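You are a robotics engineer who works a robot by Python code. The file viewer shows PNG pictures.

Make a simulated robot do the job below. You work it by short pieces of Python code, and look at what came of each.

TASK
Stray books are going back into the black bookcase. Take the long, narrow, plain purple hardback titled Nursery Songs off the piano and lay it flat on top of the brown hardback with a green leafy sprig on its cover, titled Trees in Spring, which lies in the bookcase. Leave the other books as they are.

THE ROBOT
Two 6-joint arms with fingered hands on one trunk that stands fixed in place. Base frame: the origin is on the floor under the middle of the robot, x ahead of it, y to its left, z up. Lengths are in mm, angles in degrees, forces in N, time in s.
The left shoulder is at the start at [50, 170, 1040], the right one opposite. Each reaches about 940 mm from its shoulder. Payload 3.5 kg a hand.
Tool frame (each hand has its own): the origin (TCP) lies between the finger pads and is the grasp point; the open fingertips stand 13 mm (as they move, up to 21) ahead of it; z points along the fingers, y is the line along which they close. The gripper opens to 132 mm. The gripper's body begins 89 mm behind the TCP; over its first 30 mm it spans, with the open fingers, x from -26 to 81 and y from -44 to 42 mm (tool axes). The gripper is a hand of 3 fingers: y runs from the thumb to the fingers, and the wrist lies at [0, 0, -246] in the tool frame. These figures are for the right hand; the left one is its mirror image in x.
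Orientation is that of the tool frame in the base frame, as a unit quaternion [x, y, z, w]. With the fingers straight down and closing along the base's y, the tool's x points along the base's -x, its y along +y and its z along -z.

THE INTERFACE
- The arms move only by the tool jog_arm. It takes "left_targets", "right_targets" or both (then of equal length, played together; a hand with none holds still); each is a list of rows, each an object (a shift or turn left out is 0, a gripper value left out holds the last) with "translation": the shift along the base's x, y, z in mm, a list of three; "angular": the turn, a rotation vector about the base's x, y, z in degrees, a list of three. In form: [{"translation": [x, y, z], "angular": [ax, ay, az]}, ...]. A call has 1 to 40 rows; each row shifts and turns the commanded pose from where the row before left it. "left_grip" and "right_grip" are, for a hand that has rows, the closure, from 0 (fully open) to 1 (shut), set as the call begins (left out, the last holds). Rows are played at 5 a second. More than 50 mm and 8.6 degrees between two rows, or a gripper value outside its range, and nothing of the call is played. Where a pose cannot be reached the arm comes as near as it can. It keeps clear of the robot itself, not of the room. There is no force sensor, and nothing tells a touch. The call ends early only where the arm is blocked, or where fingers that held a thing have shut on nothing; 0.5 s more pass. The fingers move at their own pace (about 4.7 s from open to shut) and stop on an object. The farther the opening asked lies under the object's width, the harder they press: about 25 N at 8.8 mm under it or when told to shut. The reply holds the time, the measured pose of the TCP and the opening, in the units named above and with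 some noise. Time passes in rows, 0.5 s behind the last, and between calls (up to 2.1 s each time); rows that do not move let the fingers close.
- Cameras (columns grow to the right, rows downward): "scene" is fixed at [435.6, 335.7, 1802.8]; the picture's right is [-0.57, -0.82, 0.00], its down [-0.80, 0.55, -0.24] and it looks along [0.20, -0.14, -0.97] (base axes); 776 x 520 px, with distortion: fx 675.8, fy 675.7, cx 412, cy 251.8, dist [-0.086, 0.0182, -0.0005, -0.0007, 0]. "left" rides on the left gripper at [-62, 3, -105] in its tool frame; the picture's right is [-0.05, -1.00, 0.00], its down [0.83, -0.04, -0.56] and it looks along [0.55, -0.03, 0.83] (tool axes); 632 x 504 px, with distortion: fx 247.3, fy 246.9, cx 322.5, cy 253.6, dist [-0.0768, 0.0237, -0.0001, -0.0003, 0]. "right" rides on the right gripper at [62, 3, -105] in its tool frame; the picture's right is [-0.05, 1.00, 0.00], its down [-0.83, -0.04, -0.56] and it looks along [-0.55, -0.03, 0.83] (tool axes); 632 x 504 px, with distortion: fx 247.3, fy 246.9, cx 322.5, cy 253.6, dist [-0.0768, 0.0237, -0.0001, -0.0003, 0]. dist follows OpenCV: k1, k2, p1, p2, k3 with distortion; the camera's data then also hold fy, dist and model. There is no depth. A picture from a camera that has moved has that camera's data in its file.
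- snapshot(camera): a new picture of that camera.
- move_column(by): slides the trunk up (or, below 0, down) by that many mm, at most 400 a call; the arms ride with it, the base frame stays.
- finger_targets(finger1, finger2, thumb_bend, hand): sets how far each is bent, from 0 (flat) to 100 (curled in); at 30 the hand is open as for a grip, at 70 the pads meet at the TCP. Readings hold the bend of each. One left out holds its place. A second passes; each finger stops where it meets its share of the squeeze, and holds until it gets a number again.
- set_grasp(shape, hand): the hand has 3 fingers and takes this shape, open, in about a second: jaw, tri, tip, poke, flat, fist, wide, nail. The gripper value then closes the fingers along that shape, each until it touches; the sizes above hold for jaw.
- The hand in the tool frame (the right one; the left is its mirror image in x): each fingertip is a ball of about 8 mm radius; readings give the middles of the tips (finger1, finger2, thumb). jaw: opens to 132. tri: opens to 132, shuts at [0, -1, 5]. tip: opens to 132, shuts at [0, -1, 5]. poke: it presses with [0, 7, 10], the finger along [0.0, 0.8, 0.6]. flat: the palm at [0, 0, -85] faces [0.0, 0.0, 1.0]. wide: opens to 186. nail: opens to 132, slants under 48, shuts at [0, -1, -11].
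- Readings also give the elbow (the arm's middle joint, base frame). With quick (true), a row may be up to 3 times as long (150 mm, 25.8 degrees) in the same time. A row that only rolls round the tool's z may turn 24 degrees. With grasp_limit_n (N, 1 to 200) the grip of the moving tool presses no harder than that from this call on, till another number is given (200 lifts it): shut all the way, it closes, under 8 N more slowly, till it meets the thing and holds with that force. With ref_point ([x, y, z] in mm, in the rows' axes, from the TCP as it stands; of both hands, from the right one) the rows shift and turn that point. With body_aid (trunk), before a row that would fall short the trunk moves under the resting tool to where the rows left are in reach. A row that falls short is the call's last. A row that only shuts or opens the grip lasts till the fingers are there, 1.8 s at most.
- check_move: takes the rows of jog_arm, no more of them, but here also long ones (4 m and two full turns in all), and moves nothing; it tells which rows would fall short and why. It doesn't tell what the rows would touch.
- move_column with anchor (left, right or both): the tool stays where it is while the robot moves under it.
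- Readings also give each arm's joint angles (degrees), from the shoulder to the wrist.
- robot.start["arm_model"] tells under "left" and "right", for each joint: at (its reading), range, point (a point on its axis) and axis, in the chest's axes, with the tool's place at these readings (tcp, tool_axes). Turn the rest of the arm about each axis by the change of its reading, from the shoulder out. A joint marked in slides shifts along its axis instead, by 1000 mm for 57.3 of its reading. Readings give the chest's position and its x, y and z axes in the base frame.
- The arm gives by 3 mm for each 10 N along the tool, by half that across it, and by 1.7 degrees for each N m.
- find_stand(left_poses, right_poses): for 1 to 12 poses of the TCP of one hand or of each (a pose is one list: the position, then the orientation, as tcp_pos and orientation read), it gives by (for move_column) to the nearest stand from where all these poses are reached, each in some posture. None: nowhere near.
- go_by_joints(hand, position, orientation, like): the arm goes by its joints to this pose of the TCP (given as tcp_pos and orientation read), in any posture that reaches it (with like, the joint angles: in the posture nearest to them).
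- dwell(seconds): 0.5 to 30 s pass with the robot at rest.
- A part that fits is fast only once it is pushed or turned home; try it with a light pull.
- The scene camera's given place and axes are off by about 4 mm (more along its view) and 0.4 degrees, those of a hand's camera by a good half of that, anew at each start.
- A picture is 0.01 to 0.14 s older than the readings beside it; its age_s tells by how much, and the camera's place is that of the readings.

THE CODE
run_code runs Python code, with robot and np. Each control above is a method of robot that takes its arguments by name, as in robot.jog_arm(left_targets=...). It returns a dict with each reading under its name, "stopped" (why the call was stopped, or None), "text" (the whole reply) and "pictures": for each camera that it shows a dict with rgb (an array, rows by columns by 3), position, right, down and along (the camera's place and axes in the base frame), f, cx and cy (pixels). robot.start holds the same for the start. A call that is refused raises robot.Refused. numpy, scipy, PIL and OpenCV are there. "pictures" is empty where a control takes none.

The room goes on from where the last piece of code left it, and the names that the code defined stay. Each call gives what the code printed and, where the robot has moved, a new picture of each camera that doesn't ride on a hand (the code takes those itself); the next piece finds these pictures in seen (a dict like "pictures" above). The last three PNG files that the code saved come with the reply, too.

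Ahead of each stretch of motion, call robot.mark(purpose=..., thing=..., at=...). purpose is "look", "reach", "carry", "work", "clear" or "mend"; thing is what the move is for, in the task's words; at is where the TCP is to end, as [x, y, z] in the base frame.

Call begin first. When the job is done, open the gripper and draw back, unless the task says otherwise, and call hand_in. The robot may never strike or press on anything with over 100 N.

Request:
begin()

```text
The code runs in /workdir/runs/start0.
clock: 0.0
left_tcp_pos: [596.4, 315.6, 1051.5]
left_orientation: [-0.001, 1.0, 0.0, 0.0]
left_width: 131.8
left_shape: jaw
left_bend: [30.0, 30.0, 30.0]
left_fingertips: [[-11.8, 74.1, 5.0], [12.6, 74.5, 5.1], [0.1, -74.8, 3.5]]
left_joint angles: [14.8, 114.6, 0.0, 11.5, 0.0, -114.6, 75.1]
left_elbow: [506.9, 290.6, 1258.8]
right_tcp_pos: [633.0, -217.4, 1024.4]
right_orientation: [0.0, 1.0, 0.0, 0.0]
right_width: 132.0
right_shape: jaw
right_bend: [30.0, 30.0, 30.0]
right_fingertips: [[12.1, 73.4, 4.8], [-11.9, 73.8, 5.1], [-0.1, -75.3, 4.2]]
right_joint angles: [4.6, 111.6, 0.0, 12.0, 0.0, -111.6, -94.6]
right_elbow: [541.6, -210.3, 1232.6]
trunk travel left (down, up): [-525.0, 185.0]
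chest position: [-1.3, 0.8, 1040.1]
chest axes: [[1.0, -0.0002, -0.0003], [0.0002, 1.0, -0.0001], [0.0003, 0.0001, 1.0]]
at 0 s; pictures: scene
```

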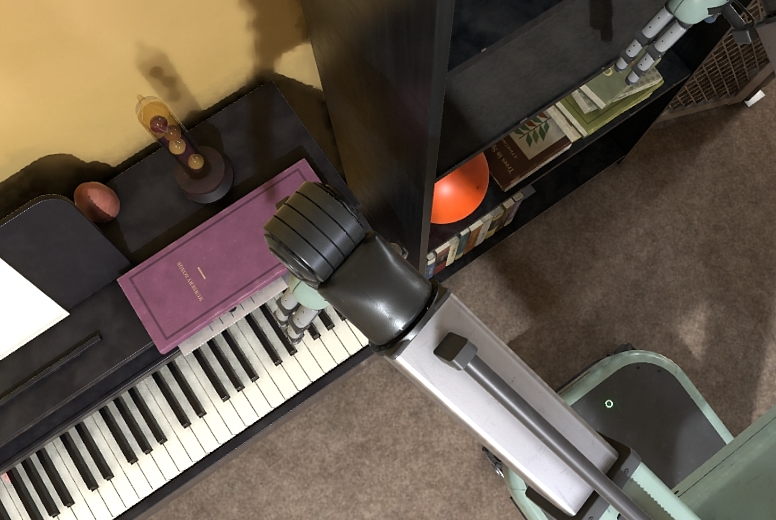

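```python
from PIL import Image
import json
print({k:v for k,v in robot.start.items() if k not in('pictures','text')})
P={}
for c in ['scene','left','right']:
    r=robot.snapshot(camera=c)
    p=r['pictures'][c]; P[c]=p
    print(c,{k:v for k,v in p.items() if k!='rgb'})
    im=Image.fromarray(p['rgb']); im.resize((im.width*2,im.height*2),Image.LANCZOS).save(f'{c}0.png')
```

```text
{'stopped': None, 'clock': 0.0, 'left_tcp_pos': [596.4, 315.6, 1051.5], 'left_orientation': [-0.001, 1.0, 0.0, 0.0], 'left_width': 131.8, 'left_shape': 'jaw', 'left_bend': [30.0, 30.0, 30.0], 'left_fingertips': [[-11.8, 74.1, 5.0], [12.6, 74.5, 5.1], [0.1, -74.8, 3.5]], 'left_joint angles': [14.8, 114.6, 0.0, 11.5, 0.0, -114.6, 75.1], 'left_elbow': [506.9, 290.6, 1258.8], 'right_tcp_pos': [633.0, -217.4, 1024.4], 'right_orientation': [0.0, 1.0, 0.0, 0.0], 'right_width': 132.0, 'right_shape': 'jaw', 'right_bend': [30.0, 30.0, 30.0], 'right_fingertips': [[12.1, 73.4, 4.8], [-11.9, 73.8, 5.1], [-0.1, -75.3, 4.2]], 'right_joint angles': [4.6, 111.6, 0.0, 12.0, 0.0, -111.6, -94.6], 'right_elbow': [541.6, -210.3, 1232.6], 'trunk travel left (down, up)': [-525.0, 185.0], 'chest position': [-1.3, 0.8, 1040.1], 'chest axes': [[1.0, -0.0002, -0.0003], [0.0002, 1.0, -0.0001], [0.0003, 0.0001, 1.0]], 'arm_model': {'left': {'at': [14.84, 114.63, 0.01, 11.54, 0.0, -114.63, 75.15], 'range': [[-107.0, 107.0], [38.0, 138.0], [0.0, 0.0], [0.0, 16.0], [-164.0, 164.0], [-115.0, 115.0], [-172.0, 172.0]], 'point': [[49.8, 169.9, -129.3], [49.7, 169.9, 0.7], [313.3, 239.7, 125.9], [507.8, 291.2, 218.2], [507.8, 291.2, 218.2], [595.7, 314.5, 259.9], [595.7, 314.5, 194.9]], 'axis': [[-0.0003, -0.0001, 1.0], [0.2561, -0.9667, 0.0], [0.0, 0.0, 0.0], [0.8786, 0.2327, 0.4171], [-0.8786, -0.2327, -0.4171], [0.2561, -0.9667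, -0.0001], [-0.0003, -0.0002, 1.0]], 'slides': [False, False, False, True, False, False, False], 'tcp': [595.8, 314.5, 13.6], 'tool_axes': [[-1.0, 0.0002, -0.0003], [0.0002, 1.0, 0.0002], [0.0003, 0.0002, -1.0]]}, 'right': {'at': [4.6, 111.59, 0.0, 11.98, 0.0, -111.6, -94.59], 'range': [[-107.0, 107.0], [38.0, 138.0], [0.0, 0.0], [0.0, 16.0], [-164.0, 164.0], [-115.0, 115.0], [-172.0, 172.0]], 'point': [[49.8, -170.1, -129.3], [49.7, -170.1, 0.7], [327.7, -192.5, 111.2], [540.0, -209.6, 195.5], [540.0, -209.6, 195.5], [632.7, -217.1, 232.4], [632.7, -217.1, 167.4]], 'axis': [[0.0003, 0.0001, -1.0], [-0.0802, -0.9968, -0.0001], [0.0, 0.0, 0.0], [0.9267, -0.0746, 0.3683], [0.9267, -0.0746, 0.3683], [-0.0802, -0.9968, -0.0001], [0.0003, 0.0001, -1.0]], 'slides': [False, False, False, True, False, False, False], 'tcp': [632.7, -217.0, -14.0], 'tool_axes': [[-1.0, 0.0002, -0.0003], [0.0002, 1.0, 0.0001], [0.0003, 0.0001, -1.0]]}}}
scene {'position': array([ 435.6,  335.7, 1802.8]), 'right': array([-0.5723, -0.8201,  0.    ]), 'down': array([-0.7952,  0.5549, -0.2445]), 'along': array([ 0.2005, -0.1399, -0.9697]), 'f': 675.8, 'cx': 412.0, 'cy': 251.8, 'fy': 675.7, 'dist': array([-0.086 ,  0.0182, -0.0005, -0.0007,  0.    ]), 'model': 'radial', 'age_s': 0.137}
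left {'position': array([ 659.2,  317.6, 1155.4]), 'right': array([ 5.370e-02, -9.986e-01,  5.000e-04]), 'down': array([-0.8306, -0.0445,  0.5551]), 'along': array([-0.5542, -0.0302, -0.8318]), 'f': 247.3, 'cx': 322.5, 'cy': 253.6, 'fy': 246.9, 'dist': array([-0.0768,  0.0237, -0.0001, -0.0003,  0.    ]), 'model': 'radial', 'age_s': 0.113}
right {'position': array([ 571.3, -213.5, 1128.1]), 'right': array([ 5.240e-02,  9.986e-01, -2.000e-04]), 'down': array([ 0.8304, -0.0434,  0.5554]), 'along': array([ 0.5546, -0.0293, -0.8316]), 'f': 247.3, 'cx': 322.5, 'cy': 253.6, 'fy': 246.9, 'dist': array([-0.0768,  0.0237, -0.0001, -0.0003,  0.    ]), 'model': 'radial', 'age_s': 0.12}
at 0 s; pictures: scene0.png, left0.png, right0.png
```

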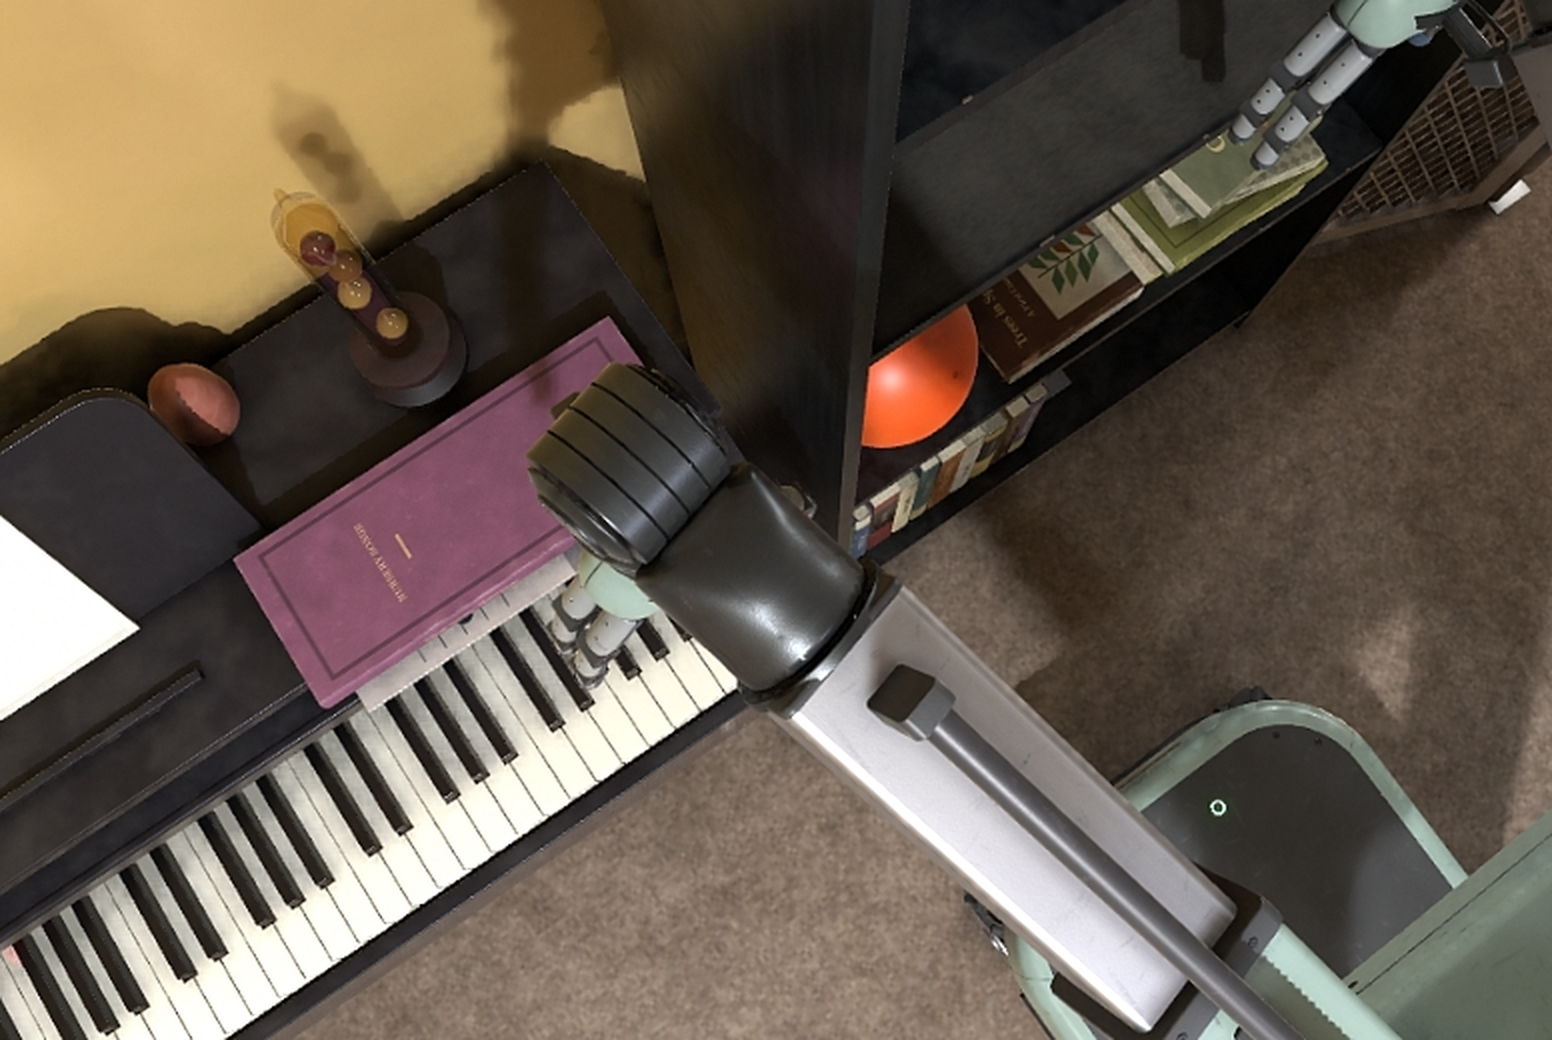

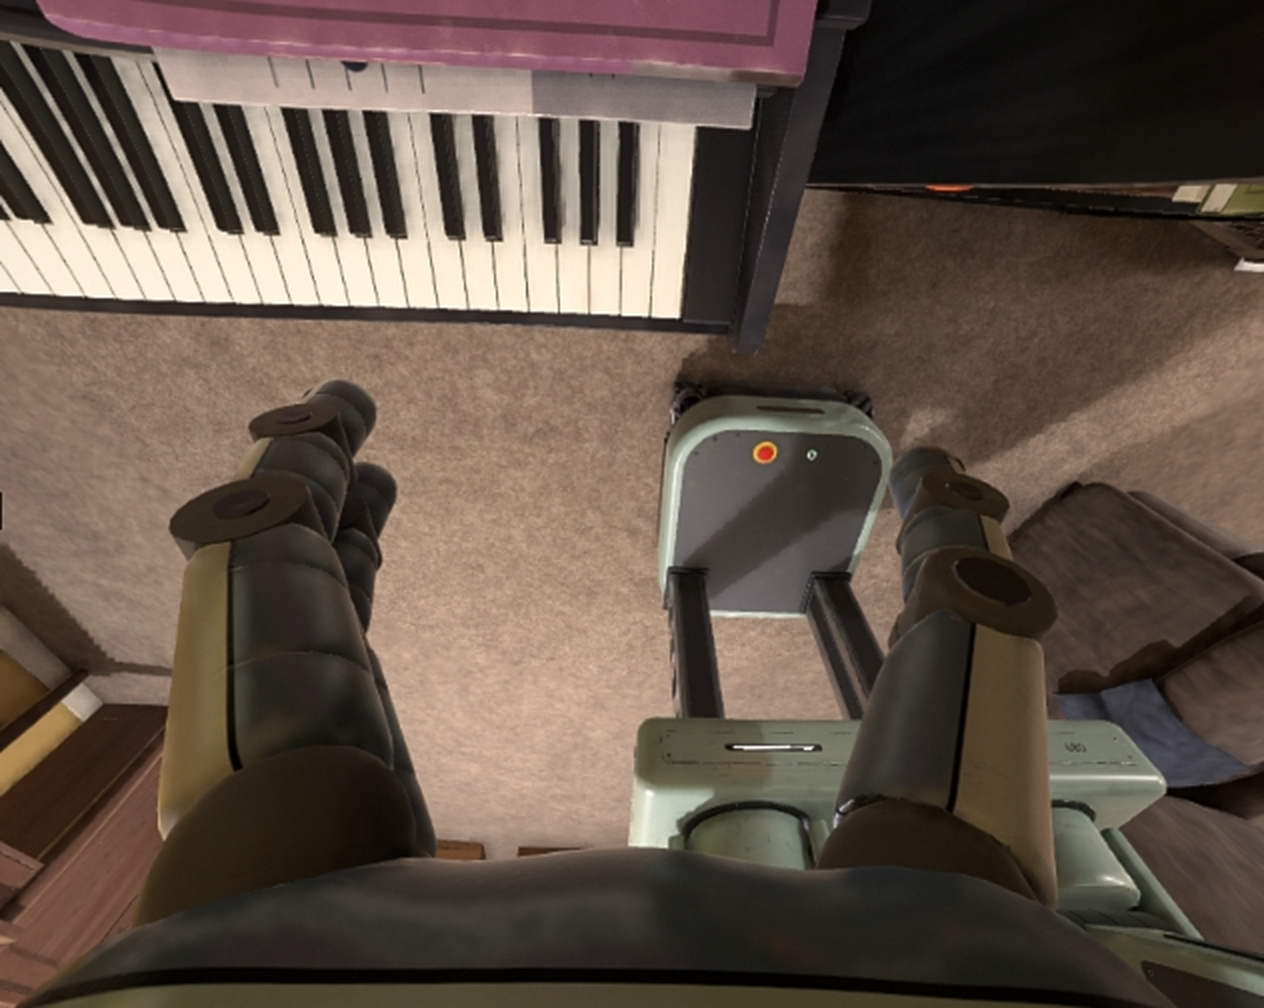

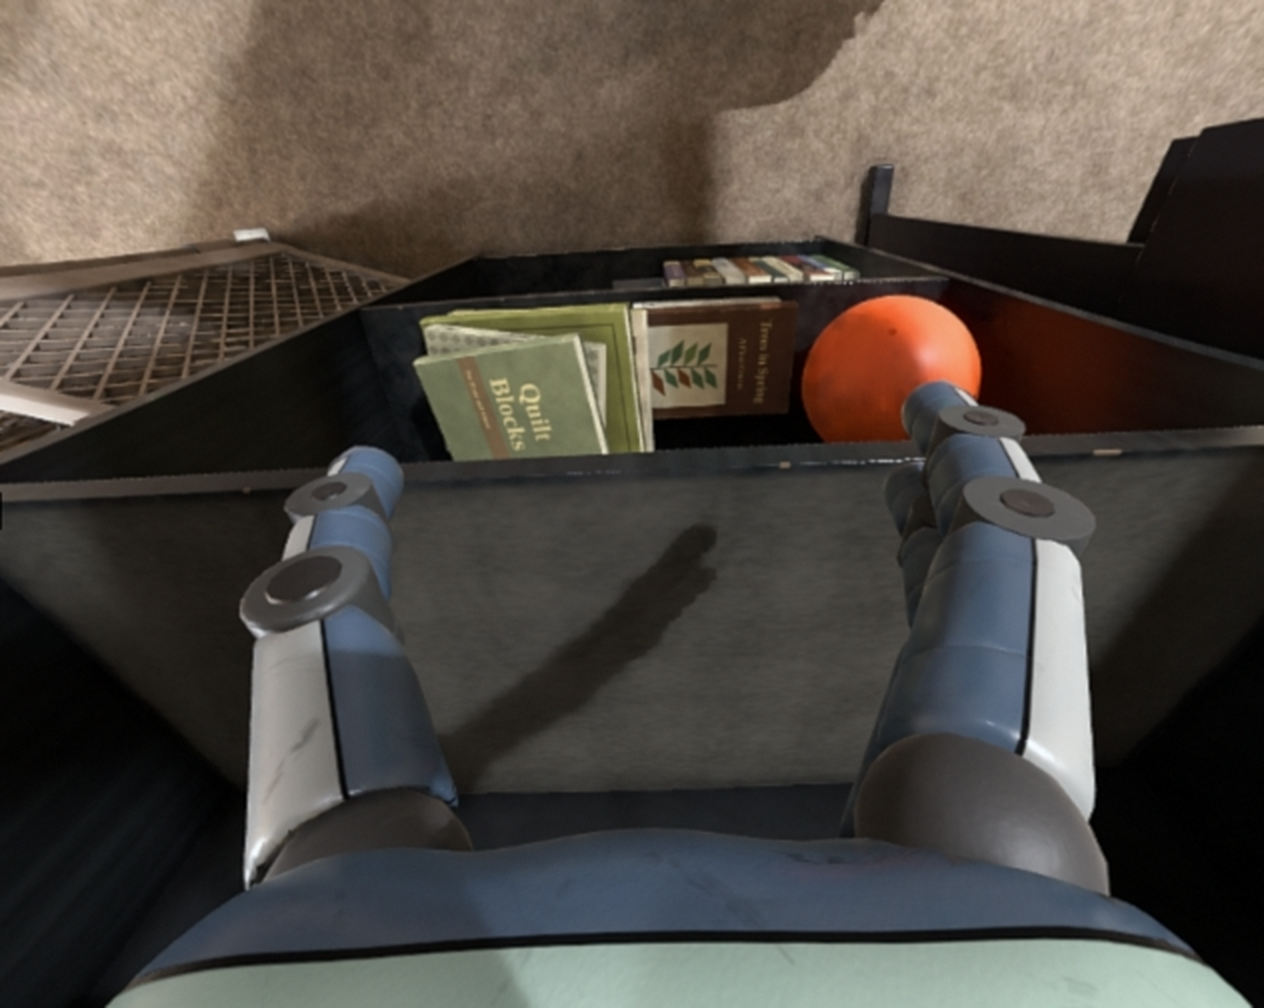

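```python
import cv2
from PIL import ImageDraw
def ray(p,u,v):
    K=np.array([[p['f'],0,p['cx']],[0,p['fy'],p['cy']],[0,0,1]])
    n=cv2.undistortPointsIter(np.array([[[u,v]]],float),K,np.array(p['dist']),None,None,(3,100,1e-9))[0,0]
    d=n[0]*np.array(p['right'])+n[1]*np.array(p['down'])+np.array(p['along'])
    return np.array(p['position'],float),d/np.linalg.norm(d)
def onp(p,u,v,val,ax=2):
    o,d=ray(p,u,v); return o+d*(val-o[ax])/d[ax]
def tri(*obs):
    A=np.zeros((3,3));b=np.zeros(3);R=[]
    for p,u,v in obs:
        o,d=ray(p,u,v);M=np.eye(3)-np.outer(d,d);A+=M;b+=M@o;R.append((o,M))
    X=np.linalg.solve(A,b)
    return X.round(1),[round(float(np.linalg.norm(M@(X-o))),1) for o,M in R]
def proj(p,X):
    X=np.atleast_2d(np.array(X,float))-p['position']
    c=np.stack([X@p['right'],X@p['down'],X@p['along']],1)
    K=np.array([[p['f'],0,p['cx']],[0,p['fy'],p['cy']],[0,0,1]])
    return cv2.projectPoints(c,np.zeros(3),np.zeros(3),K,np.array(p['dist']))[0][:,0]
def crop(p,box,s,name,gamma=1.0,pts=None,lines=None,grid=20):
    a=(255*(p['rgb']/255.)**gamma).astype(np.uint8)
    im=Image.fromarray(a).crop(box); im=im.resize((im.width*s,im.height*s),Image.BICUBIC)
    d=ImageDraw.Draw(im)
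    T=lambda u,v:((u-box[0]+.5)*s,(v-box[1]+.5)*s)
    for u in range((box[0]//grid+1)*grid,box[2],grid):
        x,_=T(u,0); d.line([(x,0),(x,8)],fill='cyan'); d.text((x+2,8),str(u),fill='cyan')
    for v in range((box[1]//grid+1)*grid,box[3],grid):
        _,y=T(0,v); d.line([(0,y),(8,y)],fill='cyan'); d.text((10,y-5),str(v),fill='cyan')
    for u in range((box[0]//grid+1)*grid,box[2],grid):
        for v in range((box[1]//grid+1)*grid,box[3],grid):
            x,y=T(u,v); d.ellipse([x-1,y-1,x+1,y+1],fill='cyan')
    if pts is not None:
        for u,v in pts:
            x,y=T(u,v); d.ellipse([x-4,y-4,x+4,y+4],outline='lime')
    if lines is not None:
        for L in lines:
            d.line([T(u,v) for u,v in L],fill='lime')
    im.save(name)
crop(P['scene'],(100,140,340,370),5,'a.png',0.7)
crop(P['scene'],(410,30,700,290),5,'b.png',0.6)
crop(P['right'],(170,110,510,260),4,'c.png',0.6)
```

```text
at 0 s; pictures: a.png, b.png, c.png
```

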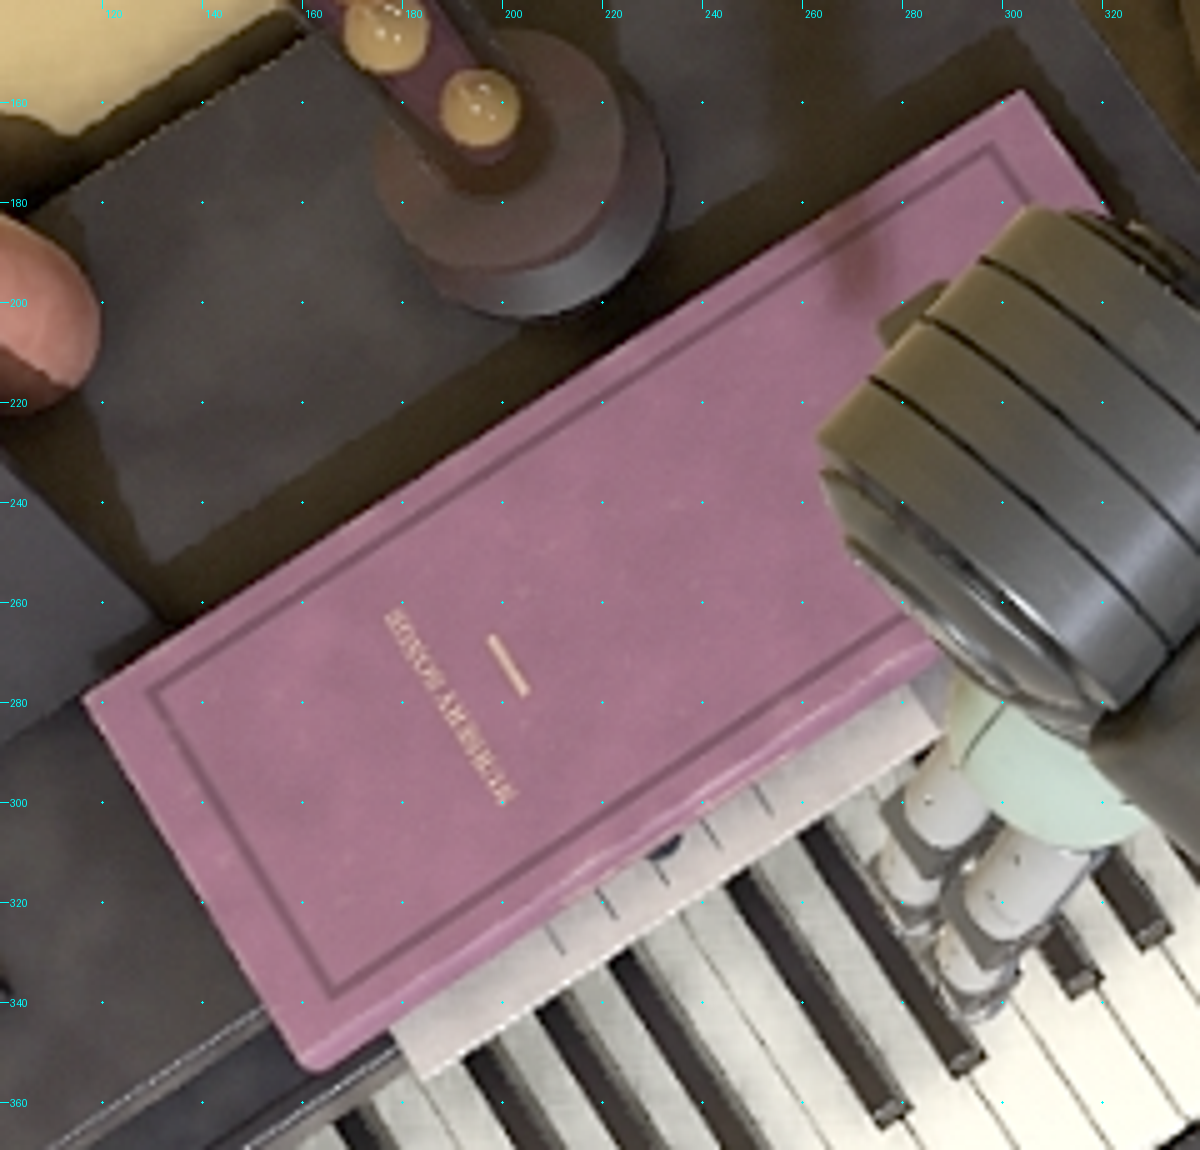

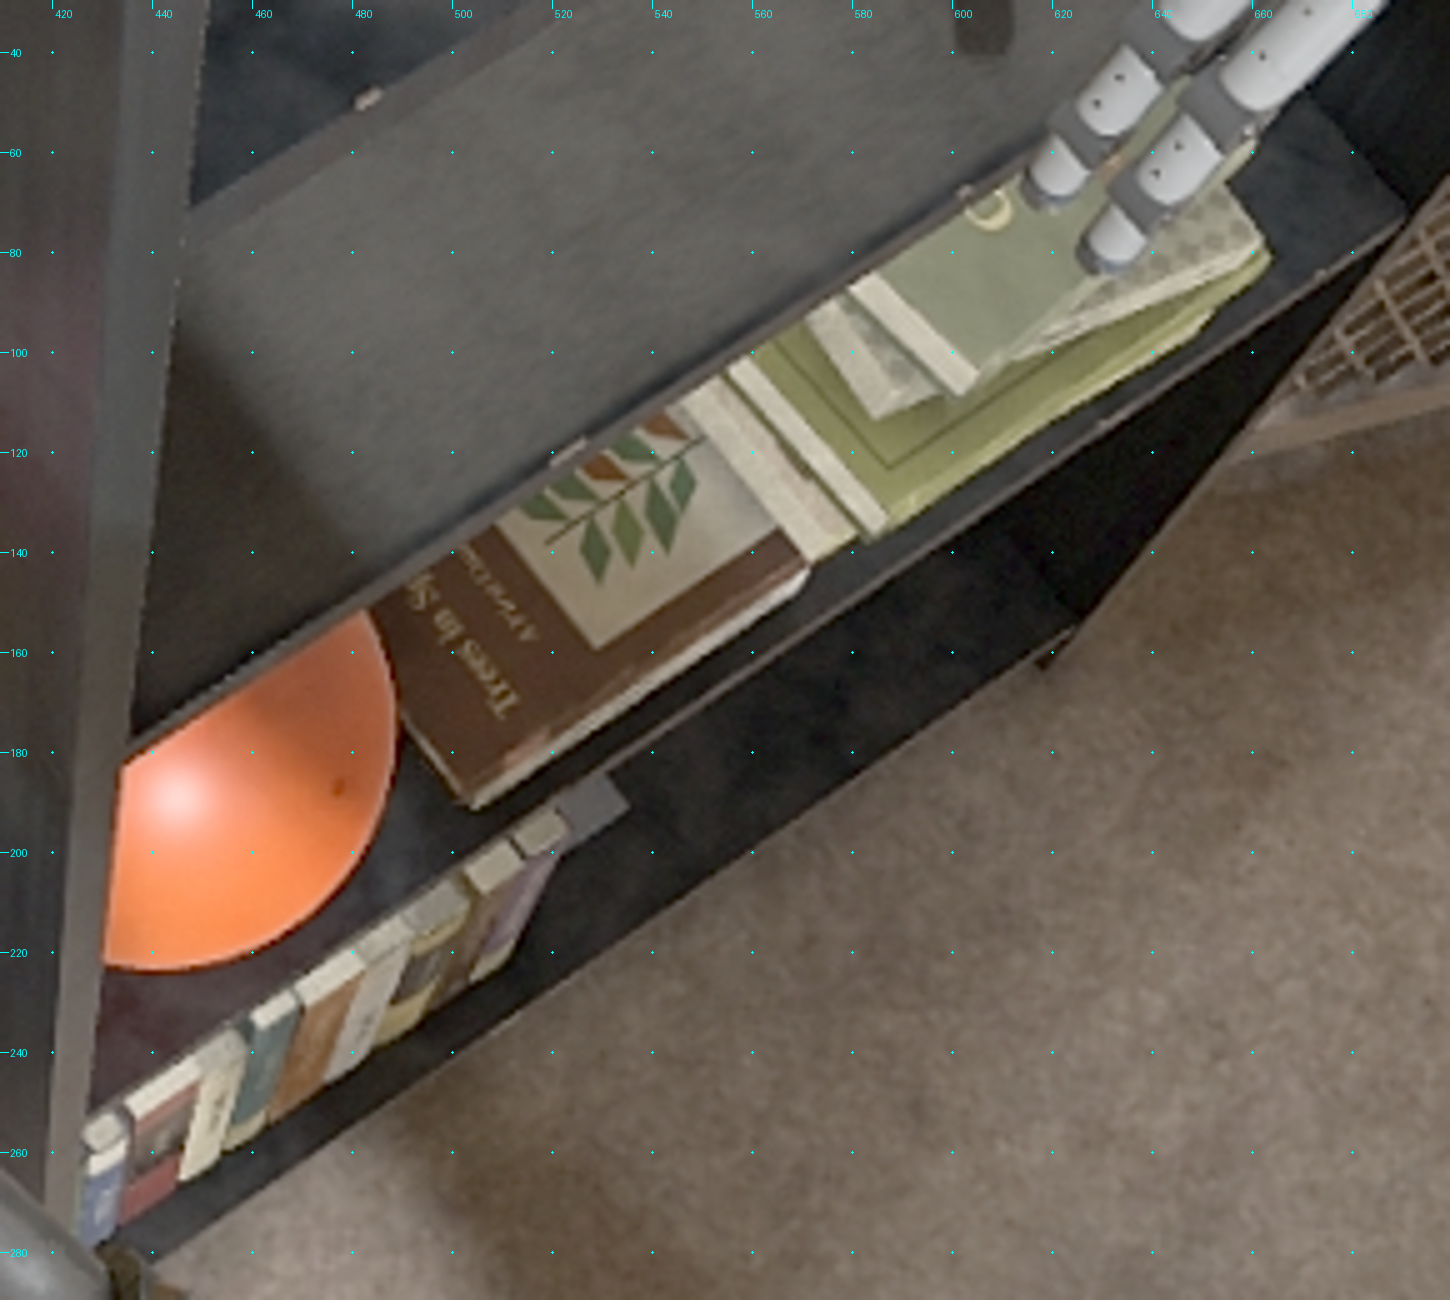

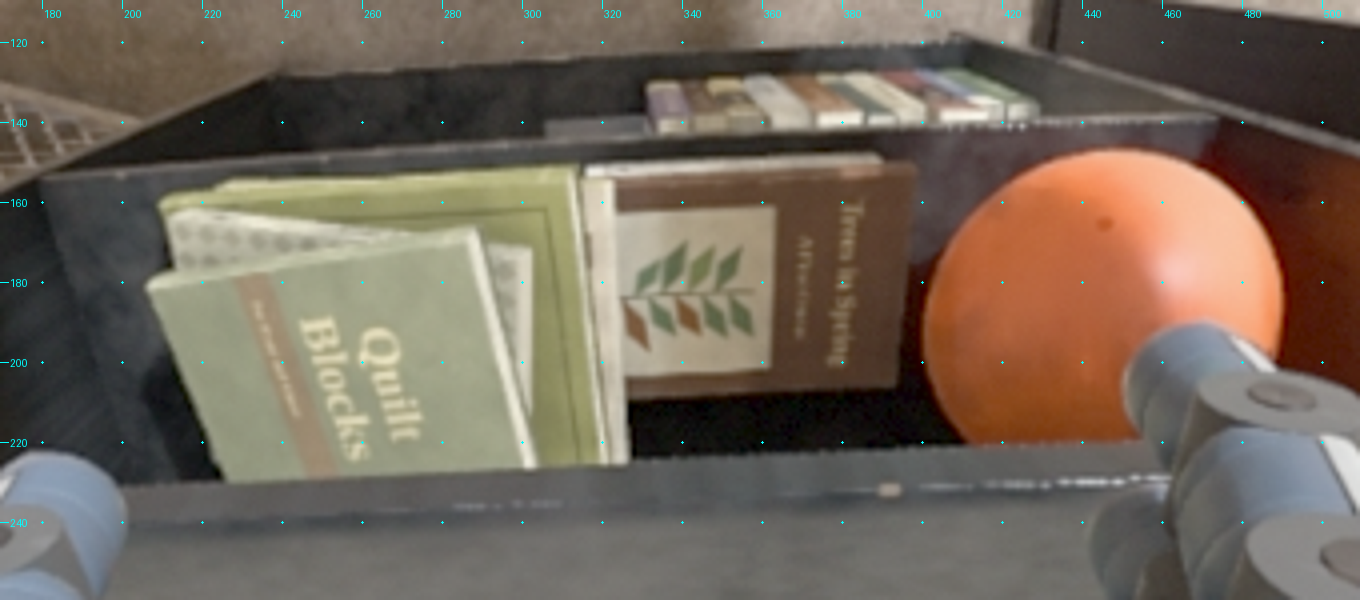

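```python
S,L,R=P['scene'],P['left'],P['right']
for n,a,b in [('quilt',(604.5,104.5),(287,166.5)),('panel',(529,159),(363,161)),('brownFL',(503,188),(398.5,151)),('greenframe',(587.5,123),(306.5,161.7)),('balldot',(477.3,187),(445.5,165.3)),('shelfR',(690,73),(180,155)),('chip1',(523,120),(553,226)),('chip2',(602.5,67.5),(392,232)),('stem',(518.5,138.5),(361,181.5)),('greenFL',(587,134),(313,151.5)),('grey',(585,113),(302,171.5)),('lowR',(625,155),(238,128)),('shelfchip',(630,114.5),(250,148.5)),('shelfchip2',(673.5,84.3),(200,153))]:
    print(n,tri((S,*a),(R,*b)))
crop(L,(0,0,240,120),6,'a.png',0.7)
crop(L,(220,0,460,120),6,'b.png',0.6)
crop(L,(392,40,632,160),6,'c.png',0.5)
```

```text
quilt (array([ 692.5, -286.4,  658. ]), [6.5, 6.5])
panel (array([ 706.3, -133. ,  579.6]), [4.5, 4.5])
brownFL (array([688.7, -56.9, 576.1]), [4.0, 4.0])
greenframe (array([ 690.2, -251.2,  628.5]), [4.2, 4.2])
balldot (array([698.1,   8.6, 666. ]), [3.5, 3.5])
shelfR (array([ 672.5, -539.6,  556.8]), [4.1, 4.1])
chip1 (array([676.2, -20.1, 947.5]), [2.4, 2.4])
chip2 (array([ 675.4, -161.8,  949.4]), [3.1, 3.1])
stem (array([ 749. , -137.9,  589.4]), [5.1, 5.1])
greenFL (array([ 672.6, -236.9,  627.5]), [4.9, 4.9])
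grey (array([ 710.3, -262.6,  623.5]), [4.2, 4.2])
lowR (array([ 669.2, -532.1,  121.9]), [6.3, 6.3])
shelfchip (array([ 674.7, -383.8,  535.9]), [4.8, 4.8])
shelfchip2 (array([ 671.8, -491.6,  558.2]), [4.4, 4.4])
at 0 s; pictures: a.png, b.png, c.png
```

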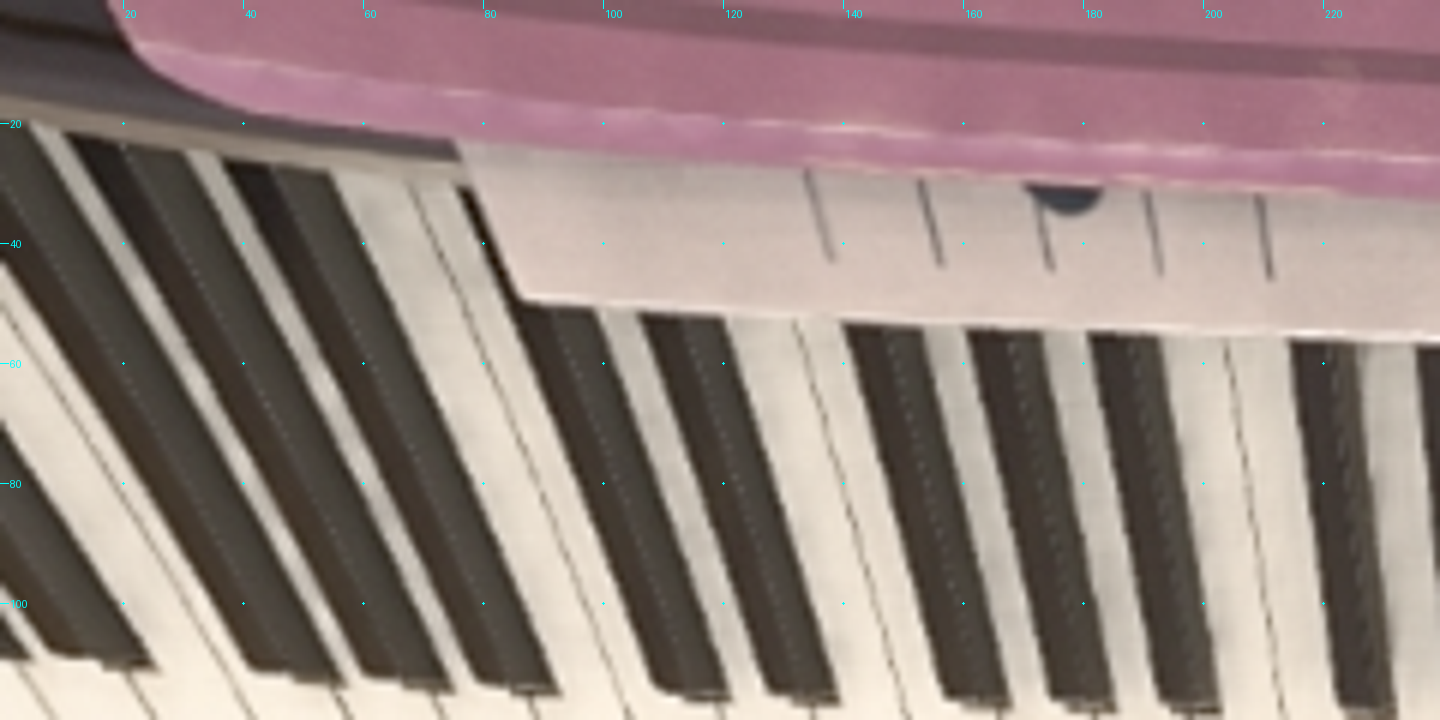

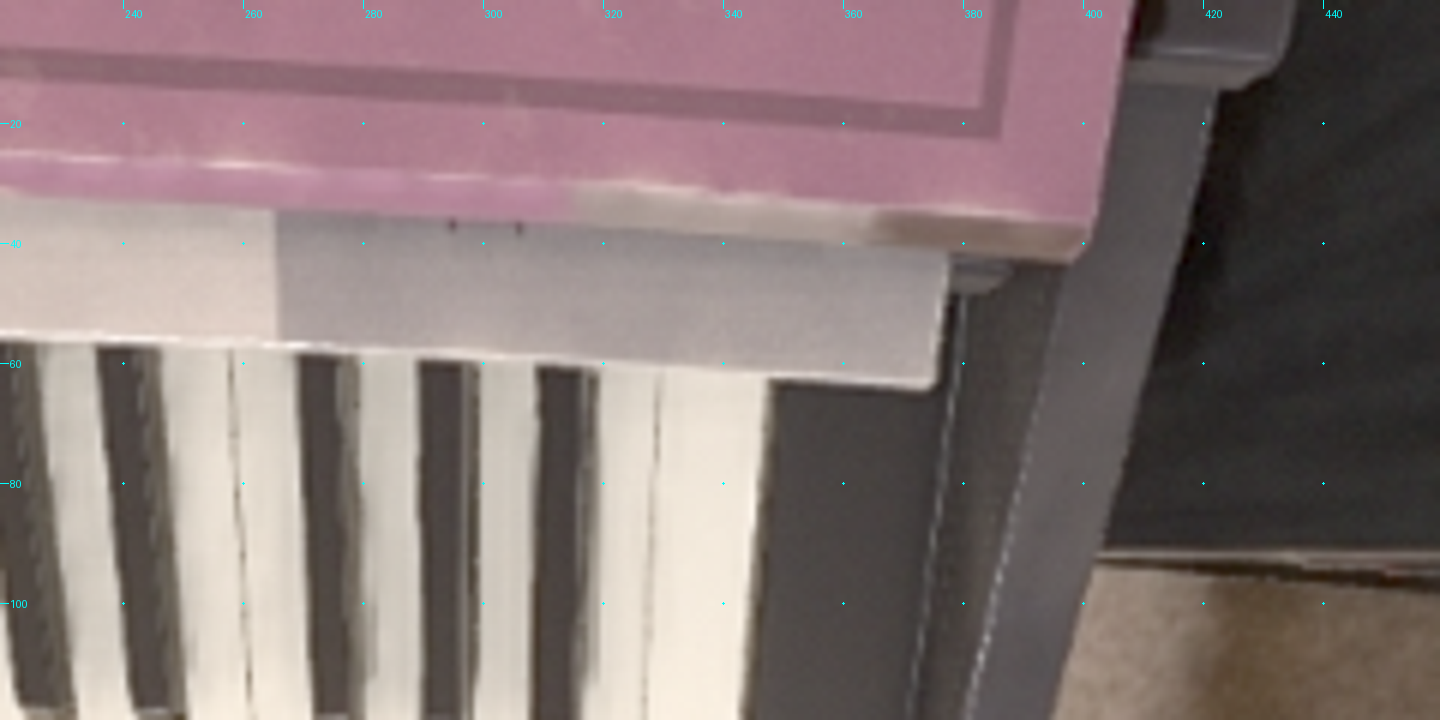

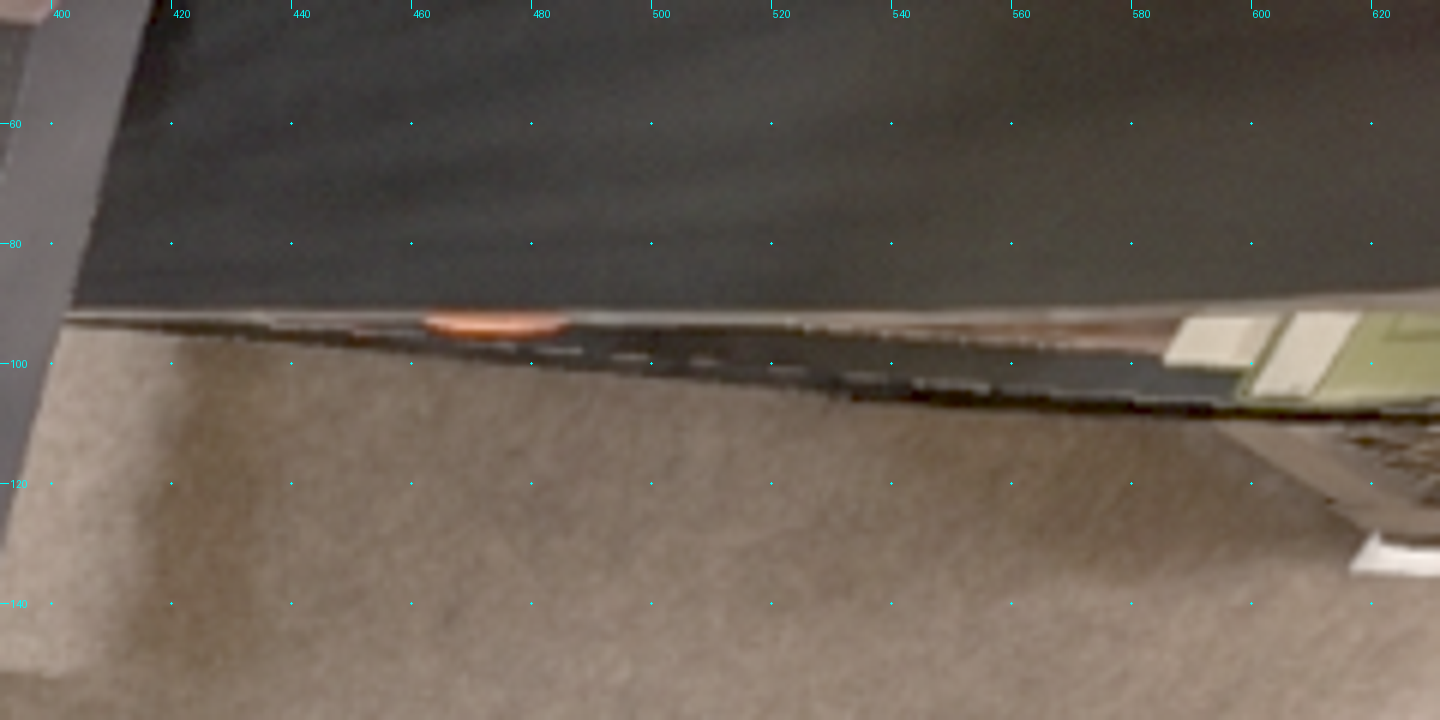

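```python
for n,a,b in [('paperFL',(184.5,356),(86.5,49.5)),('l1',(212.5,330.5),(138.3,43.3)),('l2',(223,323.3),(156.3,44)),('l3',(233.5,316.5),(174.8,44.8)),('l4',(243.7,309.5),(193,45.5)),('l5',(254.5,302.8),(211.3,46.2)),('shade',(287.5,287),(266,57.5)),('bookFL',(159.5,351),(22,7)),('note',(233,311),(177,35)),('blackkey',(278,362.5),(227,118)),('bk2',(293,352),(246,118.5))]:
    print(n,tri((S,*a),(L,*b)))
for z in (880,890,900,910,920):
    print(z,'S',[onp(S,*q,z).round(0)[:2].tolist() for q in [(116,279),(304,157.3),(159.5,351),(162,354),(286,271),(321,182)]],'L',[onp(L,*q,z).round(0)[:2].tolist() for q in [(22,7),(402,36),(408,0),(398,43)]])
```

```text
paperFL (array([687.7, 546.3, 861.1]), [1.4, 1.4])
l1 (array([695.2, 494.6, 862.1]), [1.8, 1.8])
l2 (array([695.1, 476.8, 863.6]), [1.7, 1.7])
l3 (array([695.1, 459.5, 863.3]), [1.6, 1.6])
l4 (array([695.2, 442.1, 863.8]), [1.7, 1.7])
l5 (array([694.8, 424.5, 864.3]), [1.3, 1.3])
shade (array([687.6, 373.6, 864.5]), [1.1, 1.1])
bookFL (array([707.6, 567.3, 880.4]), [1.9, 1.9])
note (array([702.6, 456.2, 861.7]), [1.6, 1.6])
blackkey (array([624. , 453.3, 762.1]), [1.2, 1.2])
bk2 (array([624.2, 425.5, 763.7]), [1.1, 1.1])
880 S [[834.0, 569.0], [834.0, 251.0], [710.0, 568.0], [704.0, 567.0], [705.0, 363.0], [787.0, 251.0]] L [[706.0, 567.0], [708.0, 251.0], [731.0, 251.0], [702.0, 253.0]]
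890 S [[829.0, 567.0], [830.0, 252.0], [707.0, 565.0], [701.0, 565.0], [702.0, 363.0], [784.0, 252.0]] L [[704.0, 558.0], [706.0, 253.0], [728.0, 253.0], [701.0, 255.0]]
900 S [[825.0, 564.0], [825.0, 252.0], [704.0, 563.0], [698.0, 562.0], [699.0, 363.0], [780.0, 253.0]] L [[702.0, 549.0], [704.0, 255.0], [725.0, 256.0], [699.0, 258.0]]
910 S [[821.0, 561.0], [821.0, 253.0], [701.0, 560.0], [695.0, 560.0], [696.0, 362.0], [776.0, 254.0]] L [[701.0, 540.0], [702.0, 258.0], [723.0, 258.0], [698.0, 260.0]]
920 S [[816.0, 559.0], [817.0, 254.0], [698.0, 558.0], [692.0, 557.0], [693.0, 362.0], [772.0, 255.0]] L [[699.0, 531.0], [701.0, 260.0], [720.0, 260.0], [696.0, 262.0]]
at 0 s; pictures: none, as the robot has not moved
```

```python
def avg(cam,n=6):
    ps=[robot.snapshot(camera=cam)['pictures'][cam] for _ in range(n)]
    p=dict(ps[0]); p['rgb']=np.mean([q['rgb'].astype(float) for q in ps],0).round().astype(np.uint8)
    for k in('position','right','down','along'): p[k]=np.mean([q[k] for q in ps],0)
    return p
S,L,R=avg('scene'),avg('left'),avg('right')
print(L['position'],L['along'],R['position'],R['along'])
crop(S,(590,0,776,110),8,'a.png',0.7,grid=10)
crop(S,(480,80,620,200),10,'b.png',0.6,grid=10)
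crop(R,(280,130,420,240),10,'c.png',0.6,grid=10)
print('brown',[onp(R,*q,580).round(0) for q in[(398.5,151),(393.5,206),(326,209),(323,154)]])
print('upper shelf',onp(R,392,232,675.5,0),onp(R,392,222.5,675.5,0),'back',onp(R,320,395,949))
print('piano edge',onp(S,151,342,861),onp(S,112,368,861),onp(L,420,9,861),onp(L,433,8,861))
```

```text
[ 659.2  317.6 1155.4] [-0.5542 -0.0302 -0.8318] [ 571.3 -213.5 1128.1] [ 0.5546 -0.0293 -0.8316]
brown [array([684., -58., 580.]), array([809., -57., 580.]), array([ 809., -218.,  580.]), array([ 683., -218.,  580.])]
upper shelf [ 675.5        -159.52314183  943.21981365] [ 675.5        -155.35803468  925.54296717] back [ 940.01769651 -236.51628067  949.        ]
piano edge [733.16634106 576.42901285 861.        ] [733.0982127 641.0527441 861.       ] [730.54785398 233.95563941 861.        ] [731.94820745 222.49777766 861.        ]
at 0 s; pictures: a.png, b.png, c.png
```

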